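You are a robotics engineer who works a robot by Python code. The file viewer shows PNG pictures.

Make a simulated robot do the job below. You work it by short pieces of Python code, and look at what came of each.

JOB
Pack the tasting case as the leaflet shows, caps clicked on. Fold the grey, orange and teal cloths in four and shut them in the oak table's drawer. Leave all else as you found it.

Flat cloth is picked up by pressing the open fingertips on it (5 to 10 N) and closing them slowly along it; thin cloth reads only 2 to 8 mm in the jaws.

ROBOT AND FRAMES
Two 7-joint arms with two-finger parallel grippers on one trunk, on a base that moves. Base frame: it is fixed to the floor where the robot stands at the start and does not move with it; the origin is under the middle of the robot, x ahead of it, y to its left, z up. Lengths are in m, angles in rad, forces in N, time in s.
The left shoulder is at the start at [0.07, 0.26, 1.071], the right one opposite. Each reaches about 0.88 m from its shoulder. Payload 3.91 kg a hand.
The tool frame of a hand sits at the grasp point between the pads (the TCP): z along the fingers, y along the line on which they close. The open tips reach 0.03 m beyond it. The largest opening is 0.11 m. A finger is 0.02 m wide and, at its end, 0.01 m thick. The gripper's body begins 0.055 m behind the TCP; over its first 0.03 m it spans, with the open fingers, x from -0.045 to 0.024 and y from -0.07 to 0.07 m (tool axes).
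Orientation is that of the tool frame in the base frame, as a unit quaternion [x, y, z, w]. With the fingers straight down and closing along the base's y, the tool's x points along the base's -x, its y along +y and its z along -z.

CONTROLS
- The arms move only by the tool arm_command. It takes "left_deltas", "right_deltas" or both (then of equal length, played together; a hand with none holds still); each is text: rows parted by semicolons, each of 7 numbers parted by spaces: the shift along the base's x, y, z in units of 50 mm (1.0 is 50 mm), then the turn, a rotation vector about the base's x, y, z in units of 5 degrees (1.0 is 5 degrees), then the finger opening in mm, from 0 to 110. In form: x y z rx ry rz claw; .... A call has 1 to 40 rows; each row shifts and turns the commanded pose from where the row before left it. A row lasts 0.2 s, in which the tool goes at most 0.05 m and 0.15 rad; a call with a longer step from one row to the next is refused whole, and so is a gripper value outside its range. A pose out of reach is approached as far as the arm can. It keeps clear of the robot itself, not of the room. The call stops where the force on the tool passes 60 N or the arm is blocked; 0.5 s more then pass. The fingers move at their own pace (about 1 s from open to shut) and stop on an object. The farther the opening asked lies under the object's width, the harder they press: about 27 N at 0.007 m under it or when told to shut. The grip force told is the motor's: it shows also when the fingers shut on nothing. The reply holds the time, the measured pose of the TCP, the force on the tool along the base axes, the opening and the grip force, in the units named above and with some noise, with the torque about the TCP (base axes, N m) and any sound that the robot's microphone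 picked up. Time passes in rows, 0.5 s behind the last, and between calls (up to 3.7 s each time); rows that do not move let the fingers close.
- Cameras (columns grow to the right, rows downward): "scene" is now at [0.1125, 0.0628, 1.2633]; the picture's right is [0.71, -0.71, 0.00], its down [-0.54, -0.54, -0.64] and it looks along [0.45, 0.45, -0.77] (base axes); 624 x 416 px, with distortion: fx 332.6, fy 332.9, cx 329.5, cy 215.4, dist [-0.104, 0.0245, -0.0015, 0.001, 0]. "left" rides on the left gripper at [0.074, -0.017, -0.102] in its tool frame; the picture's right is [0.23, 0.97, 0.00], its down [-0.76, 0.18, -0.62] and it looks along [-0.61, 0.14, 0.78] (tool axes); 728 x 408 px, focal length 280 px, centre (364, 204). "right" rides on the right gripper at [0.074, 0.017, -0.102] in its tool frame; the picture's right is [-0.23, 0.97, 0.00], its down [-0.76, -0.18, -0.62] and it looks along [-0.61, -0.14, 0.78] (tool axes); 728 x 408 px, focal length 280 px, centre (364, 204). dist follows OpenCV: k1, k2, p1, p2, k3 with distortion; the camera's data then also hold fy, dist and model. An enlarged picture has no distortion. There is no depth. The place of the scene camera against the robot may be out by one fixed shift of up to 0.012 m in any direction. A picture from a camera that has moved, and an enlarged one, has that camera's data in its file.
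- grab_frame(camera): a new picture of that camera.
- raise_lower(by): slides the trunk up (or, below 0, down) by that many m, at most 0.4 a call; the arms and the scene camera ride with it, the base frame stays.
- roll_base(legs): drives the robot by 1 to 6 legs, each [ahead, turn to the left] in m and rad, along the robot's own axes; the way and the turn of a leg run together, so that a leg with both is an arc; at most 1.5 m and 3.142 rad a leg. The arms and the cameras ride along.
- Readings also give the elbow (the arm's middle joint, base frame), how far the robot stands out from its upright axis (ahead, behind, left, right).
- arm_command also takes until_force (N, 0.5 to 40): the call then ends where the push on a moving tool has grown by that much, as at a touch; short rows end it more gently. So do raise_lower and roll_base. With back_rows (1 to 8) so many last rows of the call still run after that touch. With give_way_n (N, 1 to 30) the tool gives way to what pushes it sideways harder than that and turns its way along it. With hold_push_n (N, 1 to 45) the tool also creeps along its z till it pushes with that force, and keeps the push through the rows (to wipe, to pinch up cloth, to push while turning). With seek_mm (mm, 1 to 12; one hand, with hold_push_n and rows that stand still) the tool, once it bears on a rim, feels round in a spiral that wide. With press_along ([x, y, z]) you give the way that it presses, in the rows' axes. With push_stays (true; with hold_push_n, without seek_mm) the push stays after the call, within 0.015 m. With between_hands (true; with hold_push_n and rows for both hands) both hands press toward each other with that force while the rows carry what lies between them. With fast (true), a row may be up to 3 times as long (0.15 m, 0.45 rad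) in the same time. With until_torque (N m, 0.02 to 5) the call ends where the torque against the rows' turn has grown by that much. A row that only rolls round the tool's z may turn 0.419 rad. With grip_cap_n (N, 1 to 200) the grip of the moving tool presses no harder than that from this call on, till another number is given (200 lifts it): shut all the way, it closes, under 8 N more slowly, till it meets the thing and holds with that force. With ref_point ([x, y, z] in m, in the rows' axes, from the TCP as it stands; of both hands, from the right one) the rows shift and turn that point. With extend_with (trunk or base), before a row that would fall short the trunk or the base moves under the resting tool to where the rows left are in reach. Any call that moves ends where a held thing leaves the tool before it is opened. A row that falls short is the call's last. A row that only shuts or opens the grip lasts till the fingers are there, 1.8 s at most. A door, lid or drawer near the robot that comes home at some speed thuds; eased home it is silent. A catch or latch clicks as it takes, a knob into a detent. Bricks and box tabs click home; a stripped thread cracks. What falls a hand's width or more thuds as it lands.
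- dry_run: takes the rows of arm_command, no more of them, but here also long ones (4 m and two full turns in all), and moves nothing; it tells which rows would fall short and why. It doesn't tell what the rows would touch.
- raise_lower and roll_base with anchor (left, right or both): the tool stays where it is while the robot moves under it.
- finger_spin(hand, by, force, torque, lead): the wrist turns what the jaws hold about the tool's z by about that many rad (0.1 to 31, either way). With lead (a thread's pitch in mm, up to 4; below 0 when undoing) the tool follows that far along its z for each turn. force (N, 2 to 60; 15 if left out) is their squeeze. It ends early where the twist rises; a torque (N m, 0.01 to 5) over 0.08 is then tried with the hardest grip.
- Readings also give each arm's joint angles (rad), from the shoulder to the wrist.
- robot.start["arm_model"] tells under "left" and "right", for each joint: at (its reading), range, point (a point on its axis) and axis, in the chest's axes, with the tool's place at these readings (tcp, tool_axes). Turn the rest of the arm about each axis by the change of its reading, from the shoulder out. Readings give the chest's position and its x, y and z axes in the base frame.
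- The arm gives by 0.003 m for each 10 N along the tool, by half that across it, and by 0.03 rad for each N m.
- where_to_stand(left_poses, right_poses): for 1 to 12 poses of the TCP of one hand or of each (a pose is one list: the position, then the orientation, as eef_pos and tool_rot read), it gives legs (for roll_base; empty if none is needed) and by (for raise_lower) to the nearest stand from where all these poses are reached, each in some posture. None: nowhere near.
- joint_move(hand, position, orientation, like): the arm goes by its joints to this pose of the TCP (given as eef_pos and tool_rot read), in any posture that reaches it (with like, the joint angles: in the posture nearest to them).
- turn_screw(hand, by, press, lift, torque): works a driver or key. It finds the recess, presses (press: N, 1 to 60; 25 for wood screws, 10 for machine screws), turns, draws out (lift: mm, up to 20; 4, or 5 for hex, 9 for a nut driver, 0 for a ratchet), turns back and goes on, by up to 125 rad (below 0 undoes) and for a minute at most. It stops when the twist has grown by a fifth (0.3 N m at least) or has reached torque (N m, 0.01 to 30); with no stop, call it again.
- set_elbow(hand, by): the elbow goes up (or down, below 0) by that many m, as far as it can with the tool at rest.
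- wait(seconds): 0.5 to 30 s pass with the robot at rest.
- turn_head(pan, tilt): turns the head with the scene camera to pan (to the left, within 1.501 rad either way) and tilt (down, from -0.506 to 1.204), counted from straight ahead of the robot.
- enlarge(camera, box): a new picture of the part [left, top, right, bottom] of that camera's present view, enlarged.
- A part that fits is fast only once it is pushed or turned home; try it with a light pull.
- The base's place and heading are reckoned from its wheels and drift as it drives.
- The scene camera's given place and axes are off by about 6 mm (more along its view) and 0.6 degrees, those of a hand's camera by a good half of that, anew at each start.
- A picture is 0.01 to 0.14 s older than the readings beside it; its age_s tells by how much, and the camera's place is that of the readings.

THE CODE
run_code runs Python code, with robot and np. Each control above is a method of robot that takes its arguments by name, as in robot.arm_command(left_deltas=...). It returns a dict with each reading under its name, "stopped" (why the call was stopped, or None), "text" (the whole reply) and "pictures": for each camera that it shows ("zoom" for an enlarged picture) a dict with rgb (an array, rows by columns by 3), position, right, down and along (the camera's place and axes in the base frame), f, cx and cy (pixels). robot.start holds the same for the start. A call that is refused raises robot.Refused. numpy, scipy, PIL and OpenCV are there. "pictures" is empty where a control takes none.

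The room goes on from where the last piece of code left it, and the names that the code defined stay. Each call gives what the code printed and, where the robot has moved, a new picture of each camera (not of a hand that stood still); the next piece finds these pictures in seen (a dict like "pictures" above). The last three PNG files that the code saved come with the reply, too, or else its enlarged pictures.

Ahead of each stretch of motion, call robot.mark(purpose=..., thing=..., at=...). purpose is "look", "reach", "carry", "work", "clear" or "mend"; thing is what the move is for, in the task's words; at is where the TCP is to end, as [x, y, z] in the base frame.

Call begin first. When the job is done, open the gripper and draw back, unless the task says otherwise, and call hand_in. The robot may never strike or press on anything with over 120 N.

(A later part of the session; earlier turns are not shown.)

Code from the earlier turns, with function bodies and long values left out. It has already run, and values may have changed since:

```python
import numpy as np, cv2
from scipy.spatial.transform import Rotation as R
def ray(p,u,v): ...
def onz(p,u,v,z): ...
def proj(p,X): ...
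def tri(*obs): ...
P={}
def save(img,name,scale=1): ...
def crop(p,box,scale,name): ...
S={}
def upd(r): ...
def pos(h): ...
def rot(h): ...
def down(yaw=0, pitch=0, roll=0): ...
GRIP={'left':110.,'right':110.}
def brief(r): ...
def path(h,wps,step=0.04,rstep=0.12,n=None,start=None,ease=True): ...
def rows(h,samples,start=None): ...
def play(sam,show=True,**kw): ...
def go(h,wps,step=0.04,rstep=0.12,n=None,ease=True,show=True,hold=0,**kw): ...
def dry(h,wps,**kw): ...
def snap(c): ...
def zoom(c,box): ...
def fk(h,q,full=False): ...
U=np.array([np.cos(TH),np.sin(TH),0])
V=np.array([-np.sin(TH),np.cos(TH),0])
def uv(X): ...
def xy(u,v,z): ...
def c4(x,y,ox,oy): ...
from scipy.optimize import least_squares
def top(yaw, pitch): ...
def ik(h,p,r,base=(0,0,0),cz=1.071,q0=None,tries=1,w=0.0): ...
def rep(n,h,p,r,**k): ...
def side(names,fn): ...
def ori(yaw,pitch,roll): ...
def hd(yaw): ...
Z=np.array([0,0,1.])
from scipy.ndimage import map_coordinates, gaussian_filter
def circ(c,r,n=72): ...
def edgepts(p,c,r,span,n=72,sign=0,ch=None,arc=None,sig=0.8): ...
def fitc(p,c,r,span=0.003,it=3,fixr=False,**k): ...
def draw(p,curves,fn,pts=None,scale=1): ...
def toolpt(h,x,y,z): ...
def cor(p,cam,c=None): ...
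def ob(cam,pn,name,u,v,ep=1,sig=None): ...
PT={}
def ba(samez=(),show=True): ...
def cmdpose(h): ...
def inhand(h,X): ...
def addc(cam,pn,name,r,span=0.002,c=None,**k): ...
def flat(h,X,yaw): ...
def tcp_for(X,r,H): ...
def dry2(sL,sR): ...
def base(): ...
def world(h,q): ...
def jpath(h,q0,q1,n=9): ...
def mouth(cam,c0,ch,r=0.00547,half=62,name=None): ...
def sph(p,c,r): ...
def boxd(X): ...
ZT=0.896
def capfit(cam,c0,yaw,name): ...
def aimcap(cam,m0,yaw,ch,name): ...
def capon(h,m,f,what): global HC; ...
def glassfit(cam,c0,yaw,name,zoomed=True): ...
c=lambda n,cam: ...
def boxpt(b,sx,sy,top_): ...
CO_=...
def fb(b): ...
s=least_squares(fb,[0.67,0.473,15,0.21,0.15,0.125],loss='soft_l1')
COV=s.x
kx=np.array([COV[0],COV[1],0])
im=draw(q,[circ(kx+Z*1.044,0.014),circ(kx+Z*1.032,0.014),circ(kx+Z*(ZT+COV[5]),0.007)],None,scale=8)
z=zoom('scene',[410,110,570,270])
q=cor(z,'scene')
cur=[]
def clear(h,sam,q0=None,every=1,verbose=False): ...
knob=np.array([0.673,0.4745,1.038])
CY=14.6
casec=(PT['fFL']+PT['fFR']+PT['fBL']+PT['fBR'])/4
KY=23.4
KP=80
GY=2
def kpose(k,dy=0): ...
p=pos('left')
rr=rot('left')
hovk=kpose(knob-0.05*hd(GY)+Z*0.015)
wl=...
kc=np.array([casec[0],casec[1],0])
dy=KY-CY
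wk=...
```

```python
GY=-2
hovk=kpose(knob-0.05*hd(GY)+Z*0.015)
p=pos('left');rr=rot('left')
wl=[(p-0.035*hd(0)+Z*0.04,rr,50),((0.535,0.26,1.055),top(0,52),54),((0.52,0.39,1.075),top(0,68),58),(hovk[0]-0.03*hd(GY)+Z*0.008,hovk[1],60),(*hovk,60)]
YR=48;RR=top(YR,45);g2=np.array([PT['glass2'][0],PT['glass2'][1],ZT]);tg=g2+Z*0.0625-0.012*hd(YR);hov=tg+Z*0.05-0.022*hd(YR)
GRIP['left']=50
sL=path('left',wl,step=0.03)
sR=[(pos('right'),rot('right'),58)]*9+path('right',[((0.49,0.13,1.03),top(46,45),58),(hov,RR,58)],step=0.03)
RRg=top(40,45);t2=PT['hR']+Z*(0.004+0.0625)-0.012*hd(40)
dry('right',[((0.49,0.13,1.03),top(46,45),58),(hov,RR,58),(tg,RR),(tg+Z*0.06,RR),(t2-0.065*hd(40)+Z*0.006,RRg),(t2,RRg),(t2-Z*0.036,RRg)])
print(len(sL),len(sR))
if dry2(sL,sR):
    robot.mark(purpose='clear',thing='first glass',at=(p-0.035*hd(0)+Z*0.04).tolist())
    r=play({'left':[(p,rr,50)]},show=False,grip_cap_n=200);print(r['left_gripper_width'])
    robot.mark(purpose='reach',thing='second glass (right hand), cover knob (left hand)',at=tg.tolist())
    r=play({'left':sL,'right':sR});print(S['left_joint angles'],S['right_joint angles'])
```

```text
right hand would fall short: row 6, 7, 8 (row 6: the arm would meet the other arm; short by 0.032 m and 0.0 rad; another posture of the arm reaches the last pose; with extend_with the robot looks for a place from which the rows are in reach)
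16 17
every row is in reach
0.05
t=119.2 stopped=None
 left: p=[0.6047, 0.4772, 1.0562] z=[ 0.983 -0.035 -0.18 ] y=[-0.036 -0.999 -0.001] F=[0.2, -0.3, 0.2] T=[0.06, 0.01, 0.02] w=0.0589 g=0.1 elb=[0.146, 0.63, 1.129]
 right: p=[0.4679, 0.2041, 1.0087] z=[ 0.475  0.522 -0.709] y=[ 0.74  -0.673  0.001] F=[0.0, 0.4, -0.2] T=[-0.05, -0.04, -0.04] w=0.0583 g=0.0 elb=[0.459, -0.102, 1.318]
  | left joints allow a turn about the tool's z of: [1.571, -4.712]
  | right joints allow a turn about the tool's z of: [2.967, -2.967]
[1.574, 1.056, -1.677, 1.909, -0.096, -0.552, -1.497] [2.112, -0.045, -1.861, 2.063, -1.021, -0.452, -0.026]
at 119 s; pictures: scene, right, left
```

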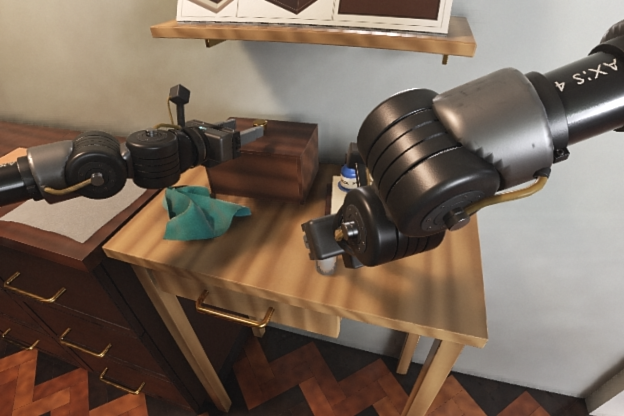

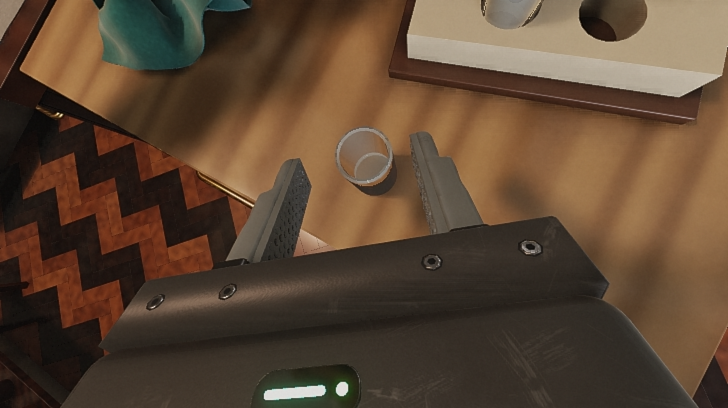

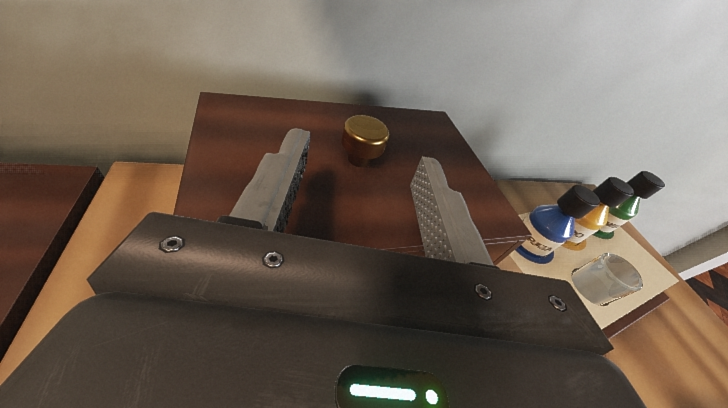

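```python
P['l34']=seen['left'];P['r34']=seen['right']
a,b=glassfit('right',g2,YR,'zr34')
g2=np.array([(a[0]+b[0])/2,(a[1]+b[1])/2,ZT]);tg=g2+Z*0.0625-0.012*hd(YR)
res=dry('right',[(tg,RR),(tg+Z*0.06,RR),(t2-0.065*hd(40)+Z*0.006,RRg),(t2,RRg),(t2-Z*0.036,RRg)])
if 'every row' in res['text'] and np.linalg.norm(g2[:2]-PT['glass2'][:2])<0.003:
    s=path('right',[(tg+Z*0.022-0.008*hd(YR),RR,56),(tg,RR,54)],step=0.02)
    r=play({'right':s+[(tg,RR,54),(tg,RR,0)]},grip_cap_n=16)
    a,b=glassfit('right',g2,YR,'zr35')
    HG=inhand('right',[a[0],a[1],ZT]);print(HG)
    if 0.035<S['right_gripper_width']<0.04:
        t2=tcp_for(PT['hR']+Z*0.004,RRg,HG);t1=t2-0.062*hd(40)+Z*0.006;p=pos('right')
        robot.mark(purpose='carry',thing='second glass',at=(t2-Z*0.033).tolist())
        r=go('right',[(p+Z*0.03,RR),(p+Z*0.052+[0.025,-0.025,0],top(46,45)),(t1,RRg)],step=0.03)
        P['zr36h']=zoom('right',[290,55,440,140]);q=cor(P['zr36h'],'right')
        hr=fitc(q,PT['hR'],0.020,0.003,arc=(40-130,40+130));print('hole',hr[:3])
        foot=pos('right')+rot('right').apply(HG);a,b=glassfit('right',foot,40,'zr36');print('model foot',foot)
```

```text
rim [0.4902 0.2281 0.9587] 0.00012 foot [0.4905 0.2296 0.897 ] 7e-05
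every row is in reach
t=121.8 stopped=None
 left: p=[0.6045, 0.4773, 1.0562] z=[ 0.983 -0.035 -0.18 ] y=[-0.036 -0.999 -0.001] F=[0.3, -0.5, 0.2] T=[0.07, 0.0, 0.05] w=0.0589 g=0.0 elb=[0.146, 0.63, 1.129]
 right: p=[0.4827, 0.219, 0.9581] z=[ 0.471  0.527 -0.708] y=[ 0.746 -0.665  0.001] F=[-0.2, 0.3, 0.1] T=[-0.07, -0.04, -0.04] w=0.0375 g=15.6 elb=[0.474, -0.0861, 1.275]
  | right joints allow a turn about the tool's z of: [3.142, -2.967]
rim [0.4903 0.2286 0.9587] 3e-05 foot [0.4902 0.2288 0.897 ] 5e-05
[-0.0353 -0.0008  0.0525]
t=124.0 stopped=None
 left: p=[0.6045, 0.4773, 1.0562] z=[ 0.983 -0.035 -0.18 ] y=[-0.036 -0.999 -0.001] F=[0.2, -0.6, 0.5] T=[0.07, 0.04, 0.07] w=0.0589 g=0.0 elb=[0.146, 0.63, 1.129]
 right: p=[0.6103, 0.1111, 1.0096] z=[ 0.54   0.456 -0.707] y=[ 0.641 -0.768 -0.006] F=[-0.1, 0.6, -0.5] T=[-0.11, -0.01, -0.06] w=0.0375 g=14.7 elb=[0.501, -0.228, 1.286]
  | right joints allow a turn about the tool's z of: [3.491, -2.793]
hole (array([0.6659, 0.1597, 0.9373]), np.float64(0.019928255428132563), 5.752055038379597e-05)
rim [0.6191 0.1194 1.0102] 5e-05 foot [0.619  0.1201 0.9485] 3e-05
model foot [0.619  0.1198 0.9475]
at 124 s; pictures: scene, right, a.png
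```

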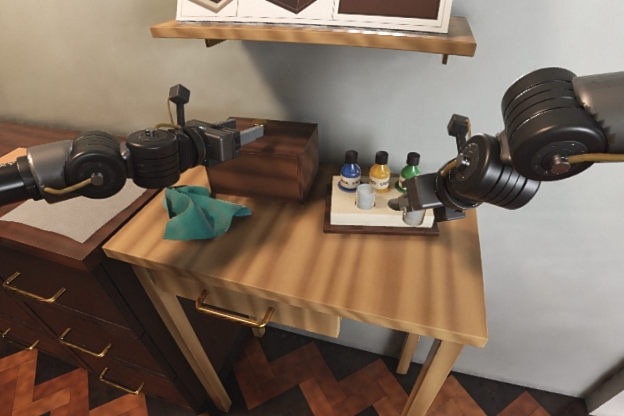

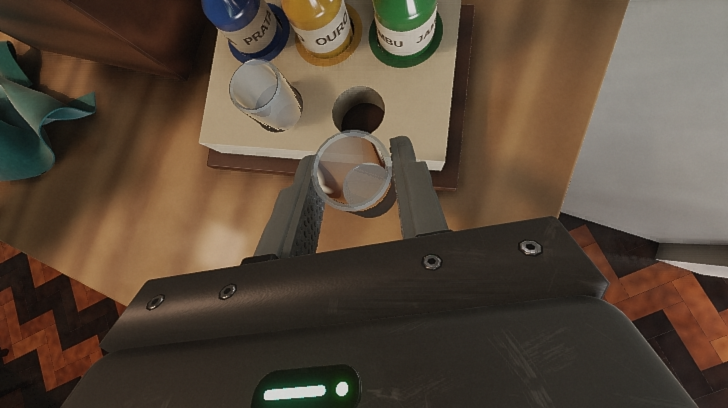

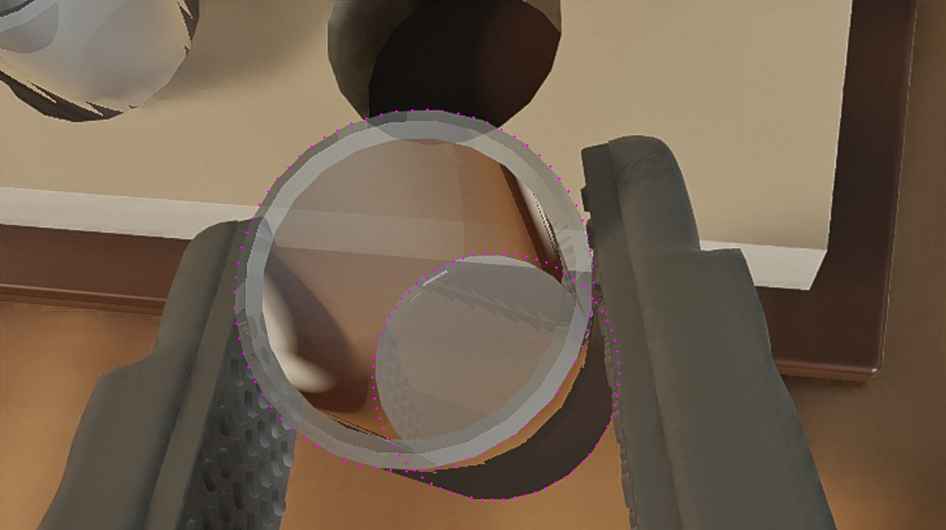

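```python
H=np.array([0.6660,0.1598,0.9373]);f=np.array([0.619,0.1200,foot[2]]);HG=inhand('right',f)
p=pos('right');rr=rot('right');t2=p+(H-f)+Z*0.004
r=go('right',[(t2+Z*0.003-0.01*hd(40),rr),(t2,rr)],step=0.025,show=False)
foot=pos('right')+rot('right').apply(HG);print('foot',foot)
P['zr37']=zoom('right',[300,150,430,230]);q=cor(P['zr37'],'right')
hh=fitc(q,H,0.0199,0.0012,arc=(180,270),fixr=True,ch=(1,1,1),sign=1);print(hh[:3])
draw(q,[circ(hh[0],0.0199),circ(foot+Z*0.001,0.019)],'a.png',scale=1.3)
d=hh[0]-foot;d[2]=0;print(d)
if np.linalg.norm(d)<0.0015:
    p=pos('right');rr=rot('right')
    r=go('right',[(p+d-Z*0.003,rr),(p+d-Z*0.038,rr)],step=0.005,ease=False,until_force=4)
    print('foot',pos('right')+rot('right').apply(HG))
```

```text
foot [0.6655 0.1595 0.9417]
(array([0.6661, 0.1598, 0.9373]), 0.0199, 5.396080206989881e-05)
[0.0006 0.0003 0.    ]
t=127.8 stopped=stopped in row 8 (right hand): the force on the tool changed by as much as was asked; the commanded pose now lies on the row's line, as far along as the tool got
 left: p=[0.6043, 0.4771, 1.0563] z=[ 0.983 -0.035 -0.18 ] y=[-0.036 -0.999 -0.001] F=[0.1, -0.4, 0.2] T=[0.06, -0.01, 0.04] w=0.0589 g=0.0 elb=[0.146, 0.63, 1.129]
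 right: p=[0.6576, 0.1514, 0.9701] z=[ 0.542  0.455 -0.706] y=[ 0.64  -0.768 -0.003] F=[0.0, 0.3, 0.3] T=[-0.08, -0.03, -0.04] w=0.0375 g=15.4 elb=[0.514, -0.19, 1.246]
  | right joints allow a turn about the tool's z of: [4.014, -2.618]
  | stopped in row 8 (right hand): the force on the tool changed by as much as was asked; the commanded pose now lies on the row's line, as far along as the tool got
foot [0.6665 0.1602 0.908 ]
at 128 s; pictures: scene, right, a.png
```

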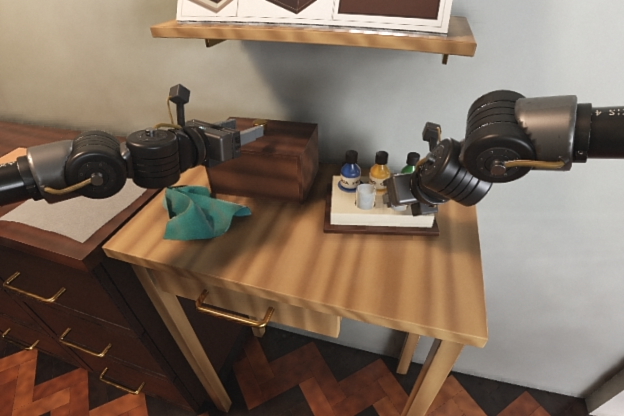

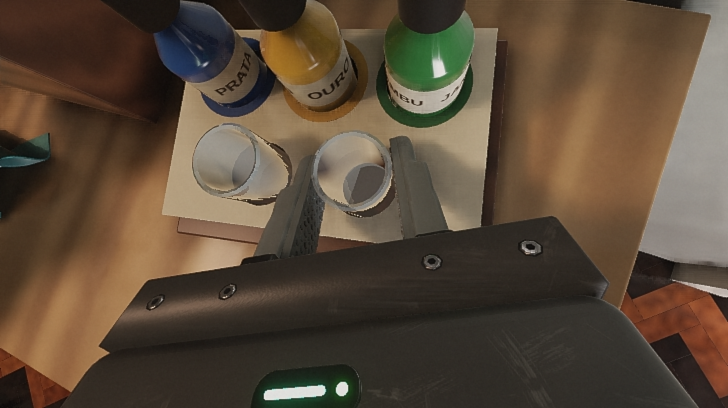

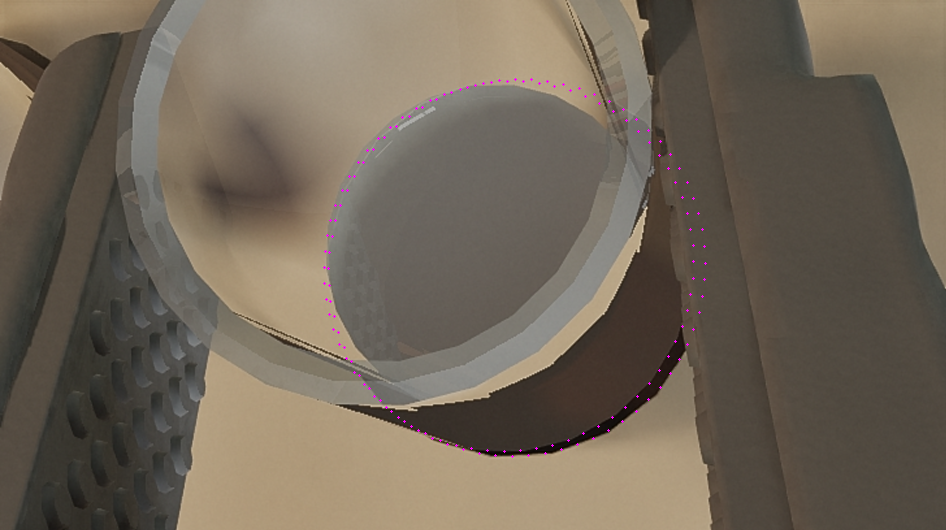

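```python
p=pos('right');rr=rot('right')
wr=[(p-0.035*hd(40)+Z*0.04,rr,48),((0.595,0.07,1.02),top(45,56),40),((0.57,0.0,1.0),top(50,68),30)]
res=dry('right',wr)
if 'every row' in res['text']:
    robot.mark(purpose='clear',thing='second glass',at=[0.57,0.0,1.0])
    GRIP['right']=48
    r=play({'right':[(p,rr,48)]+path('right',wr,step=0.03)},grip_cap_n=200)
P['zl38a']=zoom('left',[300,100,430,175]);P['zl38b']=zoom('left',[170,70,560,290]);P['zl38c']=zoom('left',[490,150,720,345])
side(['zl38a','zl38b','zl38c'],'a.png')
```

```text
every row is in reach
t=130.5 stopped=None
 left: p=[0.6047, 0.4772, 1.0564] z=[ 0.983 -0.035 -0.179] y=[-0.036 -0.999 -0.001] F=[0.3, -0.4, 0.5] T=[0.07, 0.03, 0.03] w=0.0589 g=0.0 elb=[0.146, 0.63, 1.127]
 right: p=[0.5694, 0.0002, 1.0006] z=[ 0.598  0.71  -0.372] y=[ 0.767 -0.642  0.006] F=[0.1, 0.5, 0.5] T=[-0.09, 0.01, -0.05] w=0.0305 g=0.1 elb=[0.475, -0.431, 1.157]
  | right joints allow a turn about the tool's z of: [4.189, -1.745]
y0 0
y0 408
y0 816
at 131 s; pictures: scene, right, a.png
```

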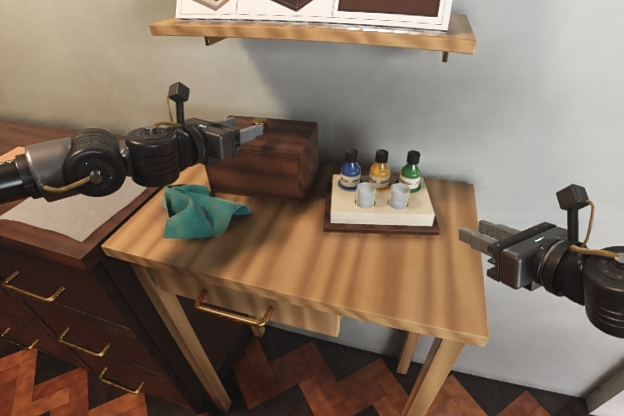

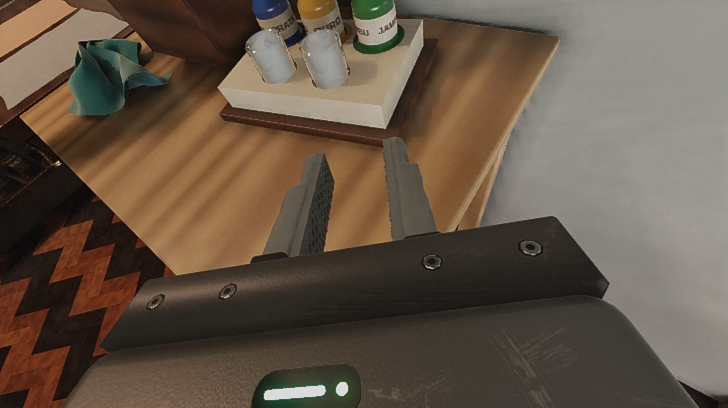

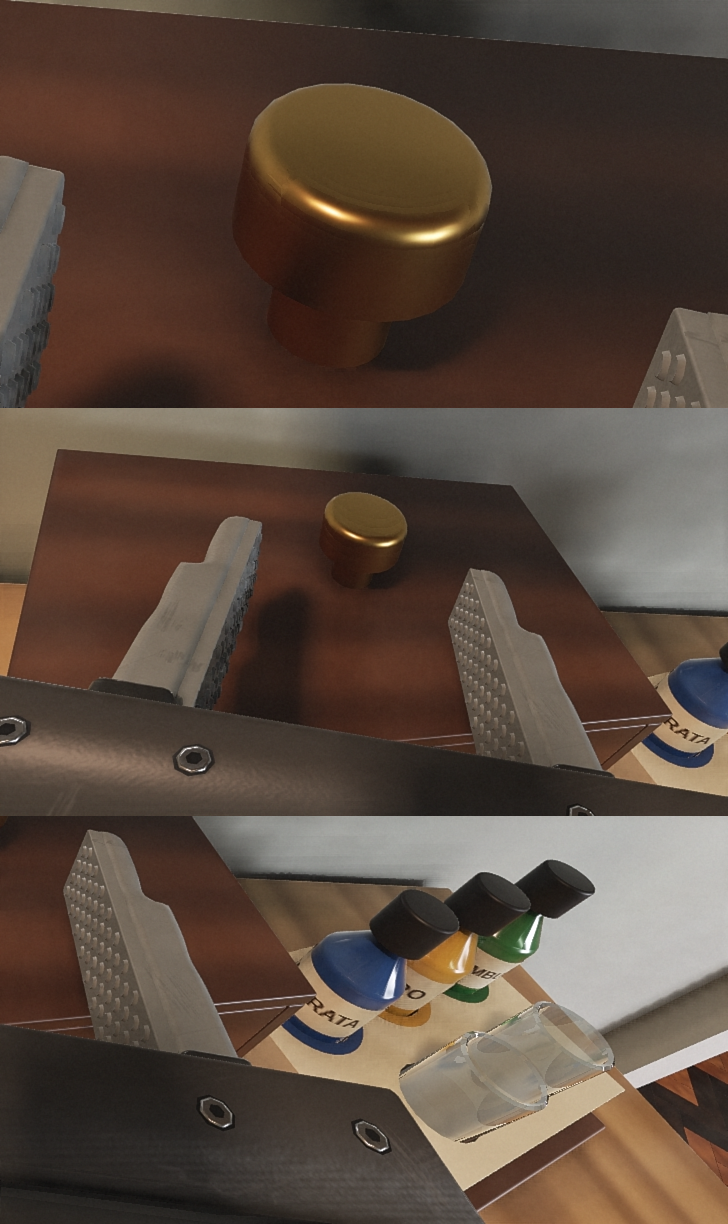

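```python
CO_=[('z4b','scene',-1,1,1,176,91,.5),('z4b','scene',-1,-1,1,424,116,.5),('z4b','scene',1,1,1,248,20,.5),('z4b','scene',1,-1,1,461,38,.5),
 ('l31','left',-1,-1,0,193,105,.3),('l32','left',-1,-1,0,169,181,.3),('l10','left',-1,-1,0,367,60,.3),('l10','left',-1,1,0,133,116,.3),
 ('zl38b','left',1,1,1,58,41.5,1),('zl38b','left',1,-1,1,512,78,1),('zl38b','left',-1,-1,1,669,307,1)]
def fb(b): return np.concatenate([w*(proj(c(n,cam),boxpt(b,sx,sy,t))-[u,v])/P[n]['f']*300 for n,cam,sx,sy,t,u,v,w in CO_])
s=least_squares(fb,[0.67,0.473,15,0.21,0.15,0.12],loss='soft_l1');COV=s.x;print(COV,s.fun.round(1))
kx=np.array([COV[0],COV[1],0]);zt=ZT+COV[5]
q=c('zl38a','left')
im1=draw(q,[circ(kx+Z*(zt+0.028),0.015),circ(kx+Z*(zt+0.016),0.015),circ(kx+Z*zt,0.008)],None)
def boxedges(b,tops=(1,)):
    o=[]
    for t in tops:
        cs=[boxpt(b,*k,t) for k in((-1,-1),(-1,1),(1,1),(1,-1),(-1,-1))]
        o+=[np.linspace(cs[i],cs[i+1],40) for i in range(4)]
    return o
im2=draw(c('zl38b','left'),boxedges(COV),None);im3=draw(c('zl28b','left'),boxedges(COV,(0,1)),None)
save(np.vstack([im1,im2,im3]),'a.png',1.2)
```

```text
[ 0.6744  0.474  14.0983  0.2146  0.1469  0.1214] [ 0.3 -0.6 -0.8 -0.4  0.8 -0.1  0.2  0.1  0.2 -0.1  0.1 -0.  -1.1 -0.3 -0.7 -0.3  0.   0.1 -0.7  0.4  0.7 -0.1]
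at 131 s; pictures: a.png
```

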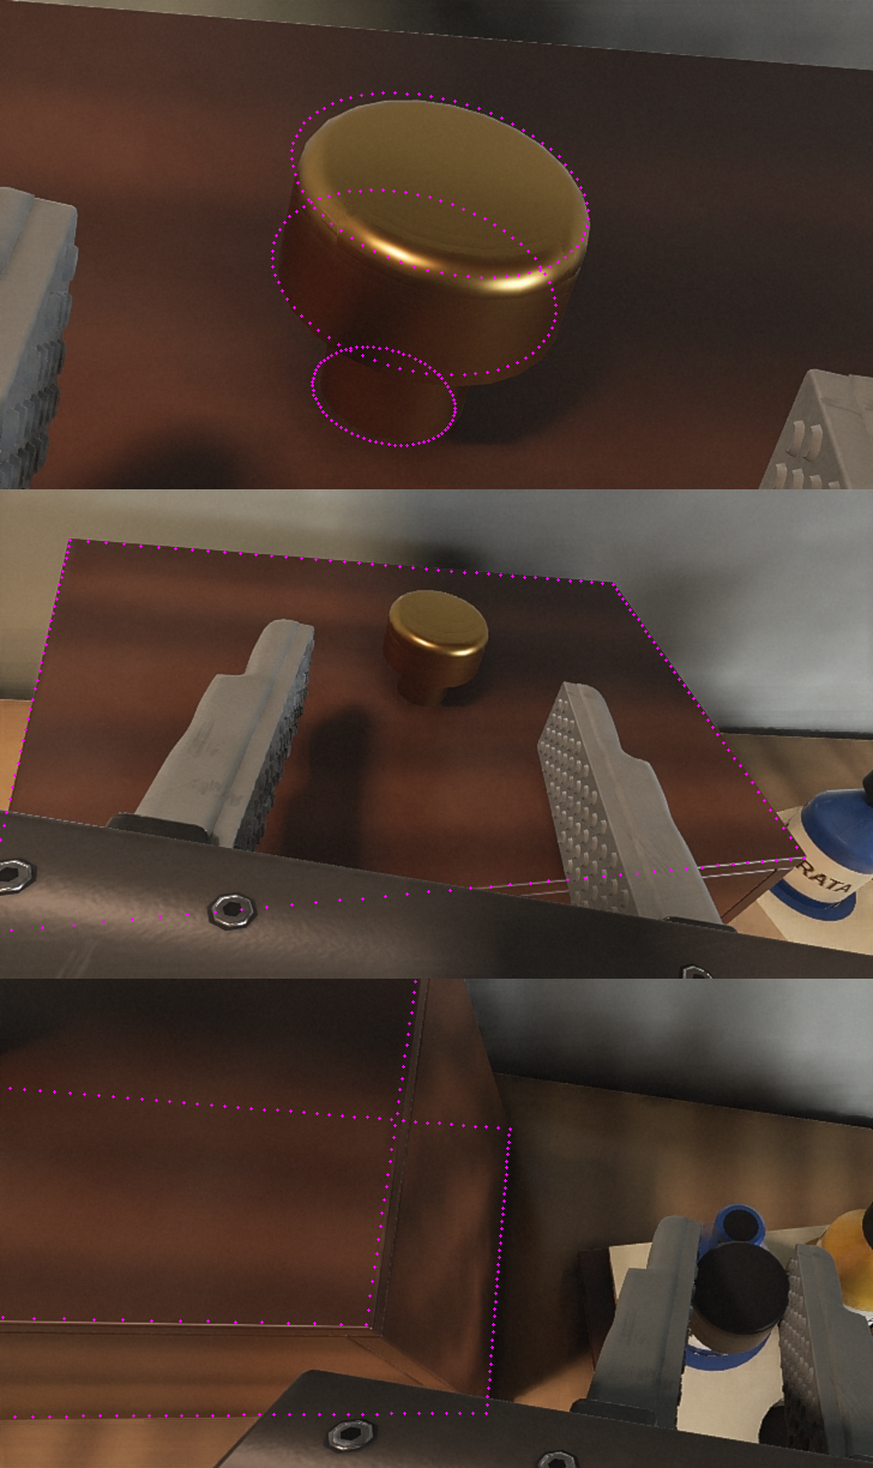

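```python
knob=np.array([0.6743,0.4734,1.0392]);CY=14.1
def kpose(k,dy=0):
    r_=top(GY+dy,KP);return (np.array(k)-r_.apply([0,0,0.016]),r_)
tk,Rk=kpose(knob)
robot.mark(purpose='reach',thing='cover knob',at=tk.tolist())
s=path('left',[(tk-0.02*hd(GY)+Z*0.004,Rk,54),(tk,Rk,48)],step=0.02)
r=play({'left':s+[(tk,Rk,48),(tk,Rk,0)]},grip_cap_n=200)
P['zl39']=zoom('left',[140,70,580,316])
draw(c('zl39','left'),boxedges(COV),'a.png',scale=1.5)
```

```text
t=132.5 stopped=None
 left: p=[0.6576, 0.4738, 1.0423] z=[ 0.984 -0.035 -0.175] y=[-0.035 -0.999  0.002] F=[-0.4, 0.0, 0.6] T=[-0.01, -0.02, 0.08] w=0.0292 g=27.0 elb=[0.191, 0.611, 1.117]
 right: p=[0.5695, 0.0002, 1.0003] z=[ 0.599  0.71  -0.371] y=[ 0.766 -0.643  0.005] F=[0.1, 0.4, 0.5] T=[-0.1, 0.01, -0.06] w=0.0305 g=0.1 elb=[0.475, -0.431, 1.157]
  | left joints allow a turn about the tool's z of: [1.745, -6.283]
at 133 s; pictures: scene, left, a.png
```

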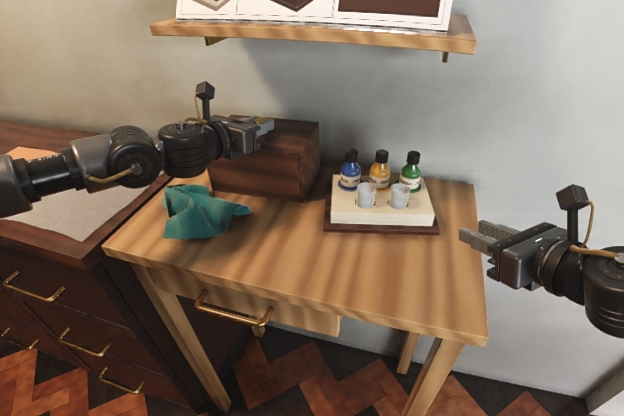

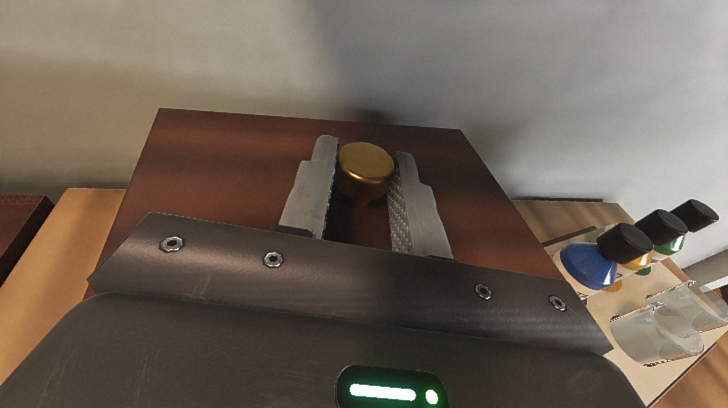

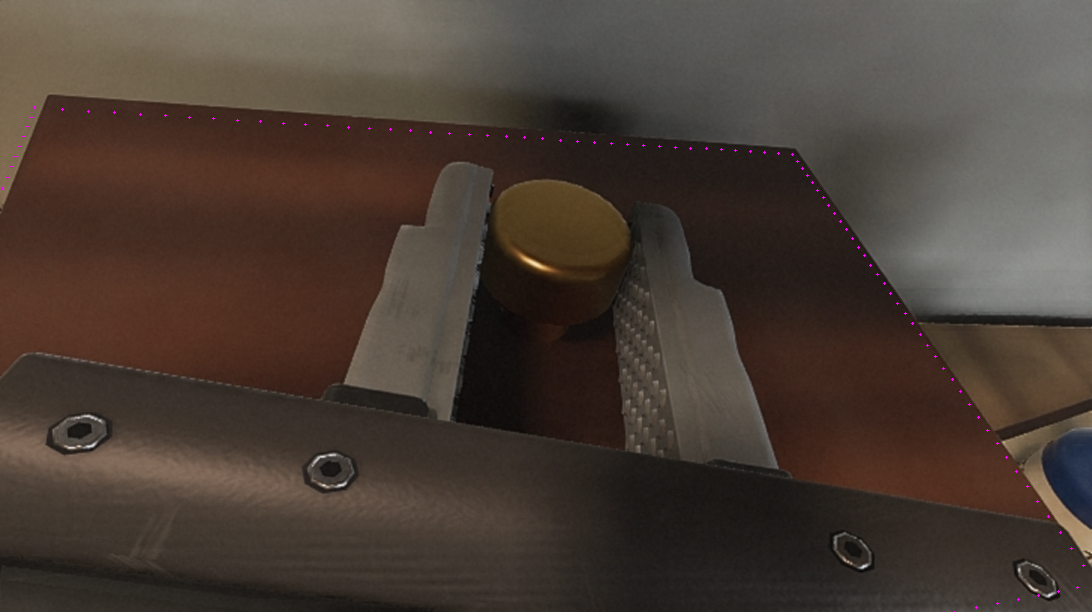

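```python
print('cloth peak',tri((c('zr13b','right'),203,67),(c('zl13a','left'),147,508-408)),tri((c('zr13b','right'),291,162),(c('zl13a','left'),378,578-408)))
kc=np.array([casec[0],casec[1],0]);dy=KY-CY+1.0
wk=[kpose(knob+Z*0.03),kpose(knob+Z*0.058-0.04*U),kpose(knob+Z*0.10-0.068*U-0.005*V),kpose(knob+Z*0.128-0.075*U-0.04*V,2),kpose(kc+Z*1.169-0.016*hd(KY),dy)]
sam=path('left',wk,step=0.022,rstep=0.05);print(len(sam))
clear('left',sam,every=1)
res=dry('left',wk+[kpose(kc+Z*1.14,dy),kpose(kc+Z*1.048,dy)])
if 'every row' in res['text']:
    robot.mark(purpose='carry',thing='case cover',at=kpose(kc+Z*1.051,dy)[0].tolist())
    r=play({'left':sam[:8]});print(S['left_joint angles'])
    rest=sam[8:]
```

```text
cloth peak (array([0.498 , 0.606 , 0.9447]), [0.0049, 0.0049]) (array([0.4876, 0.5182, 0.9517]), [0.0011, 0.0011])
21
left least shelf clearance (np.float64(0.017), 'cam', 3)
every row is in reach
t=135.4 stopped=None
 left: p=[0.5943, 0.4332, 1.1582] z=[ 0.985 -0.011 -0.17 ] y=[-0.011 -1.     0.001] F=[0.5, -0.4, -4.9] T=[0.07, 0.11, 0.04] w=0.0292 g=26.8 elb=[0.165, 0.619, 1.186]
 right: p=[0.5701, 0.0004, 0.9999] z=[ 0.599  0.71  -0.371] y=[ 0.766 -0.643  0.005] F=[-0.1, 0.4, 0.1] T=[-0.06, -0.03, -0.07] w=0.0305 g=0.0 elb=[0.476, -0.432, 1.156]
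  | left joints allow a turn about the tool's z of: [1.92, -4.189]
[1.81, 0.986, -1.574, 2.009, -0.513, -0.665, -1.166]
at 135 s; pictures: scene, left
```

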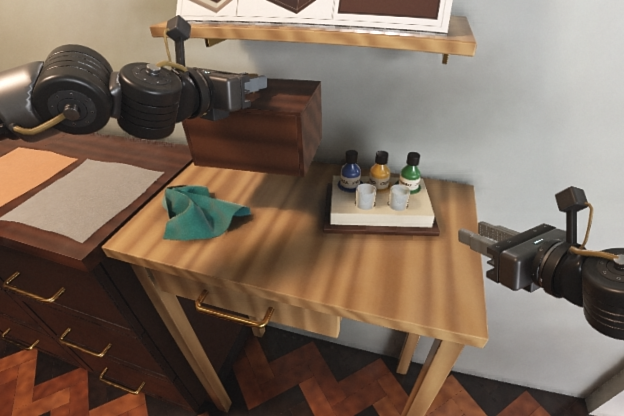

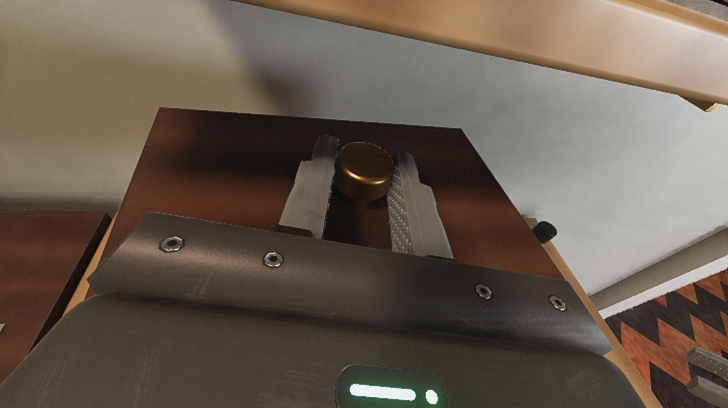

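```python
P['l40']=seen['left'];P['s40']=seen['scene']
P['zl40']=zoom('left',[110,70,590,340]);P['z40']=zoom('scene',[170,65,340,185])
def lineedge(q,A,B,span=6,n=30,lo=0.03,hi=0.97):
    im=gaussian_filter(q['rgb'].astype(float),(0.8,0.8,0));H_,W_=im.shape[:2]
    pts=proj(q,np.array([A+(B-A)*t for t in np.linspace(lo,hi,n)]));d=pts[-1]-pts[0];d/=np.linalg.norm(d);nn=np.array([-d[1],d[0]]);o=[]
    ts=np.linspace(-span,span,8*span+1)
    for pt in pts:
        px=pt+ts[:,None]*nn
        if px.min()<1 or px[:,0].max()>W_-2 or px[:,1].max()>H_-2: continue
        v=np.stack([map_coordinates(im[...,k],[px[:,1],px[:,0]],order=1) for k in range(3)],1)
        g=gaussian_filter(np.linalg.norm(np.gradient(v,axis=0),axis=1),1.5);i=np.argmax(g)
        if 1<i<len(ts)-2:o.append(px[i])
    return np.array(o)
def linres(q,A,B,px):
    a,b=proj(q,np.array([A,B]));d=(b-a)/np.linalg.norm(b-a);return ((px-a)@np.array([-d[1],d[0]]))*280/q['f']
q=c('zl39','left');E=[((1,1),(1,-1),0.03,0.97),((1,1),(-1,1),0.03,0.45),((1,-1),(-1,-1),0.03,0.8)]
b=COV.copy();b[2]-=1.3
for it in range(3):
    D=[lineedge(q,boxpt(b,*e[0],1),boxpt(b,*e[1],1),span=10 if it==0 else 4,lo=e[2],hi=e[3]) for e in E]
    def f(x):
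        bb=np.r_[x[:3],COV[3:5],x[3]];return np.concatenate([linres(q,boxpt(bb,*e[0],1),boxpt(bb,*e[1],1),d) for e,d in zip(E,D)])
    s=least_squares(f,np.r_[b[:3],b[5]],loss='cauchy',f_scale=0.3);b=np.r_[s.x[:3],COV[3:5],s.x[3]]
print('at grasp',b,np.median(abs(s.fun)));B39=b
side(['zl40','z40'],'a.png')
ql=c('l40','left');print('shelf lower edge',[uv(onz(ql,u,v,1.227)) for u,v in((232,0),(450,52),(650,93))],ql['position'],uv(ql['position']))
```

```text
at grasp [ 0.6782  0.4738 13.4545  0.2146  0.1469  0.1221] 0.01652220239876985
y0 0
y0 408
shelf lower edge [array([0.6571, 0.3515, 1.227 ]), array([0.6519, 0.3038, 1.227 ]), array([0.6506, 0.2359, 1.227 ])] [0.5069 0.4509 1.2474] [0.5866 0.3408 1.2474]
at 135 s; pictures: a.png
```

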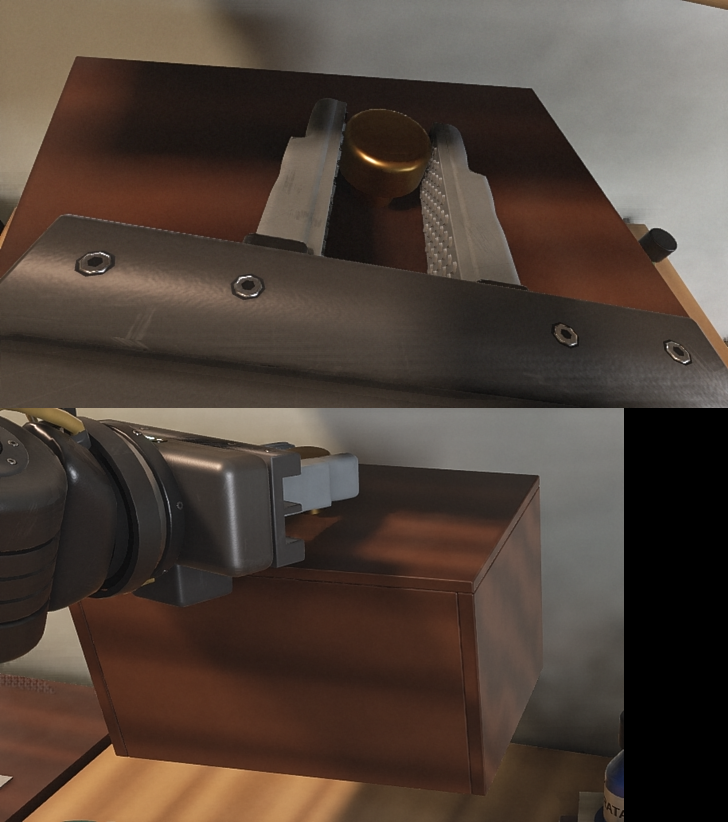

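```python
dy=KY-13.45
wk=[kpose(knob+Z*0.13-0.075*U-0.05*V,2.5),kpose(kc+Z*1.169-0.016*hd(KY),dy),kpose(kc+Z*1.15-0.008*hd(KY),dy),kpose(kc+Z*1.125-0.003*hd(KY),dy)]
sam=path('left',wk,step=0.022,rstep=0.05);clear('left',sam)
r=play({'left':sam});print(S['left_joint angles'])
```

```text
left least shelf clearance (np.float64(0.023), 'body', 11)
t=139.8 stopped=None
 left: p=[0.6617, 0.1989, 1.1286] z=[ 0.975  0.134 -0.176] y=[ 0.136 -0.991 -0.004] F=[0.4, -0.1, -4.8] T=[0.03, 0.1, 0.01] w=0.0292 g=26.8 elb=[0.352, 0.388, 1.276]
 right: p=[0.5702, 0.0002, 0.9999] z=[ 0.598  0.711 -0.371] y=[ 0.766 -0.642  0.003] F=[-0.2, 0.7, 0.0] T=[-0.07, -0.05, -0.1] w=0.0305 g=0.1 elb=[0.476, -0.432, 1.156]
  | left joints allow a turn about the tool's z of: [3.316, -6.283]
[1.984, 0.152, -1.801, 1.775, -1.185, -1.023, -0.136]
at 140 s; pictures: scene, left
```

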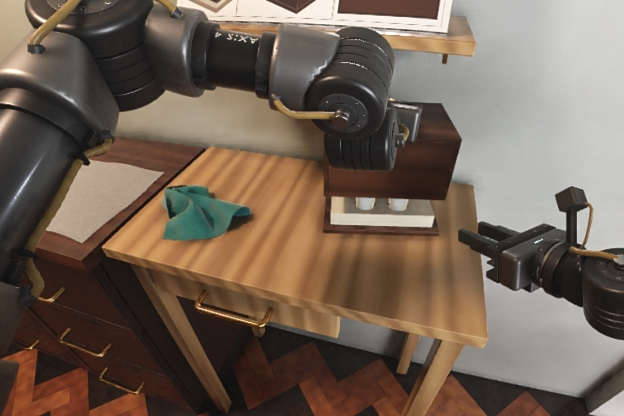

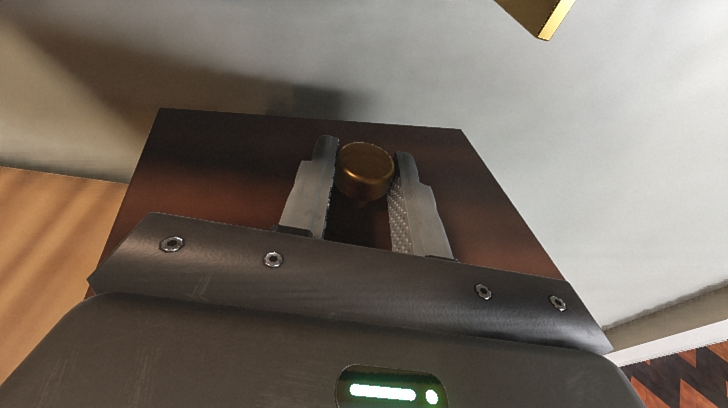

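```python
P['zr41']=zoom('right',[200,0,460,146]);P['z41']=zoom('scene',[310,140,475,250])
side(['zr41','z41'],'a.png')
```

```text
y0 0
y0 408
at 140 s; pictures: a.png
```

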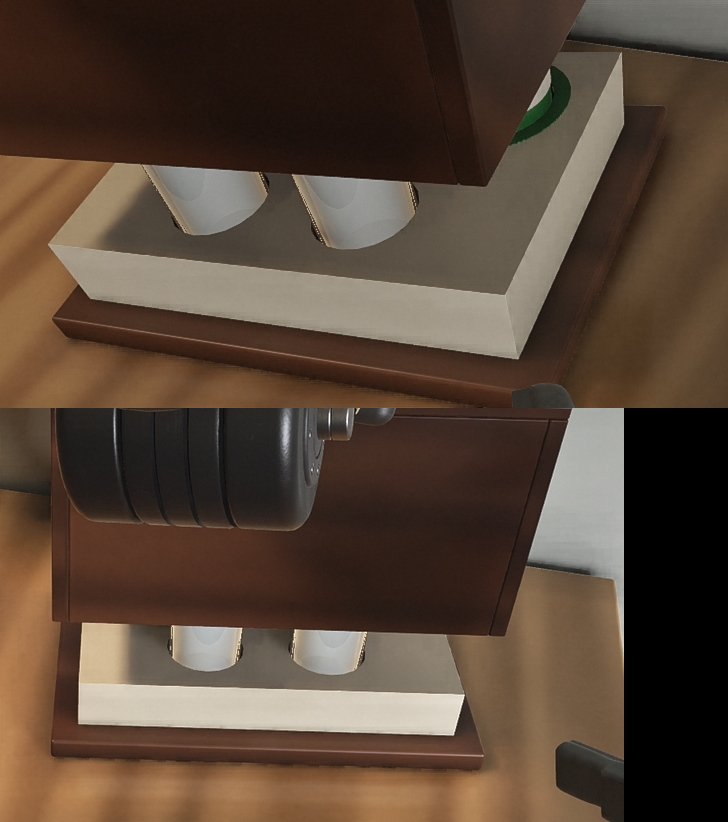

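```python
FO=np.array([casec[0],casec[1],23.4,0.1957,0.128])
def foam(sx,sy,z): return np.array([FO[0],FO[1],z])+sx*FO[4]/2*hd(FO[2])+sy*FO[3]/2*hd(FO[2]+90)
def relock(q,obs):
    def f(x): 
        qq=cor(q,'left',x);return np.r_[np.concatenate([(proj(qq,X)-[u,v])/q['f']*280/0.15 for X,u,v in obs]),x[:3]/0.002,x[3:]/0.004]
    s=least_squares(f,np.zeros(6),x_scale=0.001);print('relock',s.x,s.fun[:-6].round(1));return cor(q,'left',s.x)
def cpt(x,sx,sy,t):
    # x: knob-foot position on the top (3), rotvec tilt (2), yaw deg, L, W, H
    Rm=R.from_rotvec([x[3],x[4],0])*R.from_euler('z',x[5],degrees=True)
    return x[:3]+Rm.apply([sx*x[7]/2,sy*x[6]/2,0 if t else -x[8]])
def fitcover(x0,edges):
    x=x0.copy()
    for it in range(3):
        D=[lineedge(q,cpt(x,*a),cpt(x,*b),span=sp if it==0 else 4,lo=lo,hi=hi) for q,a,b,lo,hi,sp,w in edges]
        def f(y): return np.r_[np.concatenate([e[6]*linres(e[0],cpt(y,*e[1]),cpt(y,*e[2]),d) for e,d in zip(edges,D) if len(d)]),(y[6:]-[0.2146,0.1469,0.1214])/0.001]
        s=least_squares(f,x,loss='cauchy',f_scale=0.3,x_scale=[.001]*3+[.01,.01,.3]+[.001]*3);x=s.x
    print('cover',x,'med',np.median(abs(s.fun)),[len(d) for d in D])
    cs=np.array([cpt(x,sx,sy,0) for sx,sy in((-1,-1),(-1,1),(1,1),(1,-1))]);cc=cs.mean(0);d=cc-[FO[0],FO[1],0]
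    print('rim centre off: fwd',round(d@hd(FO[2]),4),'left',round(d@hd(FO[2]+90),4),'z',cs[:,2],'yaw off',round(x[5]-FO[2],2));return x,cc
qr=relock(c('zr41','right'),[(foam(-1,1,.9373),48.5,245),(foam(-1,-1,.9373),506,294.5),(foam(1,-1,.9373),622,53),(foam(-1,-1,.908),519,359),(foam(-1,1,.908),91,298)])
qs=relock(c('z41','scene'),[(foam(-1,1,.9373),78,684-408),(foam(-1,-1,.9373),465,695-408),(foam(-1,-1,.908),455,735-408),(foam(-1,1,.908),78.5,724-408)])
print('FR',tri((qr,486,186),(qs,504,636-408)),'foam FR',foam(-1,-1,.9373))
P['zl41']=zoom('left',[110,70,590,340]);ql=c('zl41','left')
k=pos('left')+rot('left').apply([0,0,0.018]);x0=np.array([k[0],k[1],k[2]-0.022,0,0,23.4,0.2146,0.1469,0.1214])
edges=[(ql,(1,1,1),(1,-1,1),.03,.97,8,1),(ql,(1,1,1),(-1,1,1),.03,.45,8,1),(ql,(1,-1,1),(-1,-1,1),.03,.8,8,1),
 (qr,(-1,-1,0),(-1,1,0),.02,.6,22,1),(qr,(-1,-1,0),(1,-1,0),.05,.5,22,1),(qs,(-1,-1,0),(-1,1,0),.03,.97,12,2),(qs,(-1,-1,0),(-1,-1,1),.03,.97,12,2),(qs,(-1,1,0),(-1,1,1),.03,.4,12,2)]
x,cc=fitcover(x0,edges)
def cedges(x):
    o=[]
    for t in(0,1):
        cs=[cpt(x,*k,t) for k in((-1,-1),(-1,1),(1,1),(1,-1),(-1,-1))];o+=[np.linspace(cs[i],cs[i+1],40) for i in range(4)]
    return o+[np.linspace(cpt(x,*k,0),cpt(x,*k,1),30) for k in((-1,-1),(-1,1))]
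ims=[draw(q,cedges(x),None) for q in(qr,ql)];im=draw(qs,cedges(x),None);ims.append(np.pad(im,((0,0),(0,104),(0,0))));save(np.vstack(ims),'a.png')
```

```text
relock [-0.0019  0.0037 -0.0015  0.0048  0.0075  0.0012] [-1.3 -5.6 -0.1 -1.5 -2.1 -1.6  0.3  4.4  3.4  4.5]
relock [ 0.0003 -0.0008 -0.     -0.0018 -0.0011  0.0012] [ 0.7 -2.3  0.8 -2.4 -1.4  2.4 -0.1  2.3]
FR (array([0.6536, 0.0752, 0.9832]), [0.0003, 0.0003]) foam FR [0.6619 0.0859 0.9373]
cover [ 0.6803  0.2025  1.1042 -0.0023 -0.0026 22.6437  0.2147  0.1514  0.1198] med 0.16222379173036328 [28, 30, 30, 30, 30, 30, 29, 30]
rim centre off: fwd -0.0006 left 0.0015 z [0.9846 0.9839 0.9842 0.9848] yaw off -0.76
at 140 s; pictures: a.png
```

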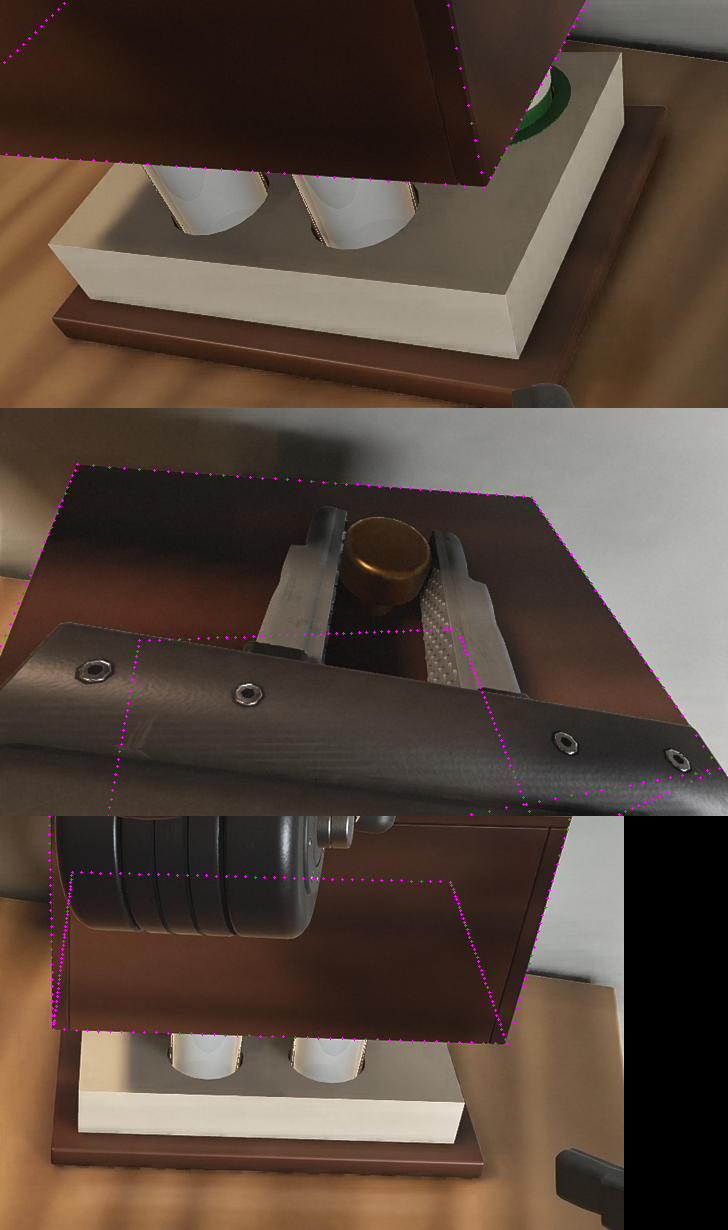

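```python
p=pos('left');rr=rot('left')
def about(p,rr,ctr,dR,d): return ctr+dR.apply(p-ctr)+d,dR*rr
p2,r2=about(p,rr,x[:3],R.from_euler('z',0.6,degrees=True),-0.0012*hd(113.4)+0.0003*hd(23.4)-Z*0.0405)
r=go('left',[(p2,r2)],step=0.012)
P['zr42']=zoom('right',[190,0,460,152]);P['z42']=zoom('scene',[310,140,475,250]);P['zl42']=zoom('left',[110,70,590,340])
side(['zr42','z42'],'a.png');save(np.vstack([cv2.resize(P['zr42']['rgb'],None,fx=1.7,fy=1.7,interpolation=cv2.INTER_CUBIC)]),'b.png')
```

```text
t=141.3 stopped=None
 left: p=[0.6627, 0.1974, 1.0879] z=[ 0.973  0.142 -0.179] y=[ 0.144 -0.99  -0.002] F=[0.3, -0.6, -4.9] T=[0.04, 0.1, 0.08] w=0.0292 g=26.9 elb=[0.364, 0.384, 1.25]
 right: p=[0.5702, 0.0002, 0.9999] z=[ 0.598  0.711 -0.371] y=[ 0.766 -0.642  0.003] F=[-0.1, 0.2, 0.1] T=[-0.05, -0.04, -0.06] w=0.0305 g=0.1 elb=[0.476, -0.432, 1.156]
  | left joints allow a turn about the tool's z of: [3.316, -6.283]
y0 0
y0 408
at 141 s; pictures: scene, left, a.png, b.png
```

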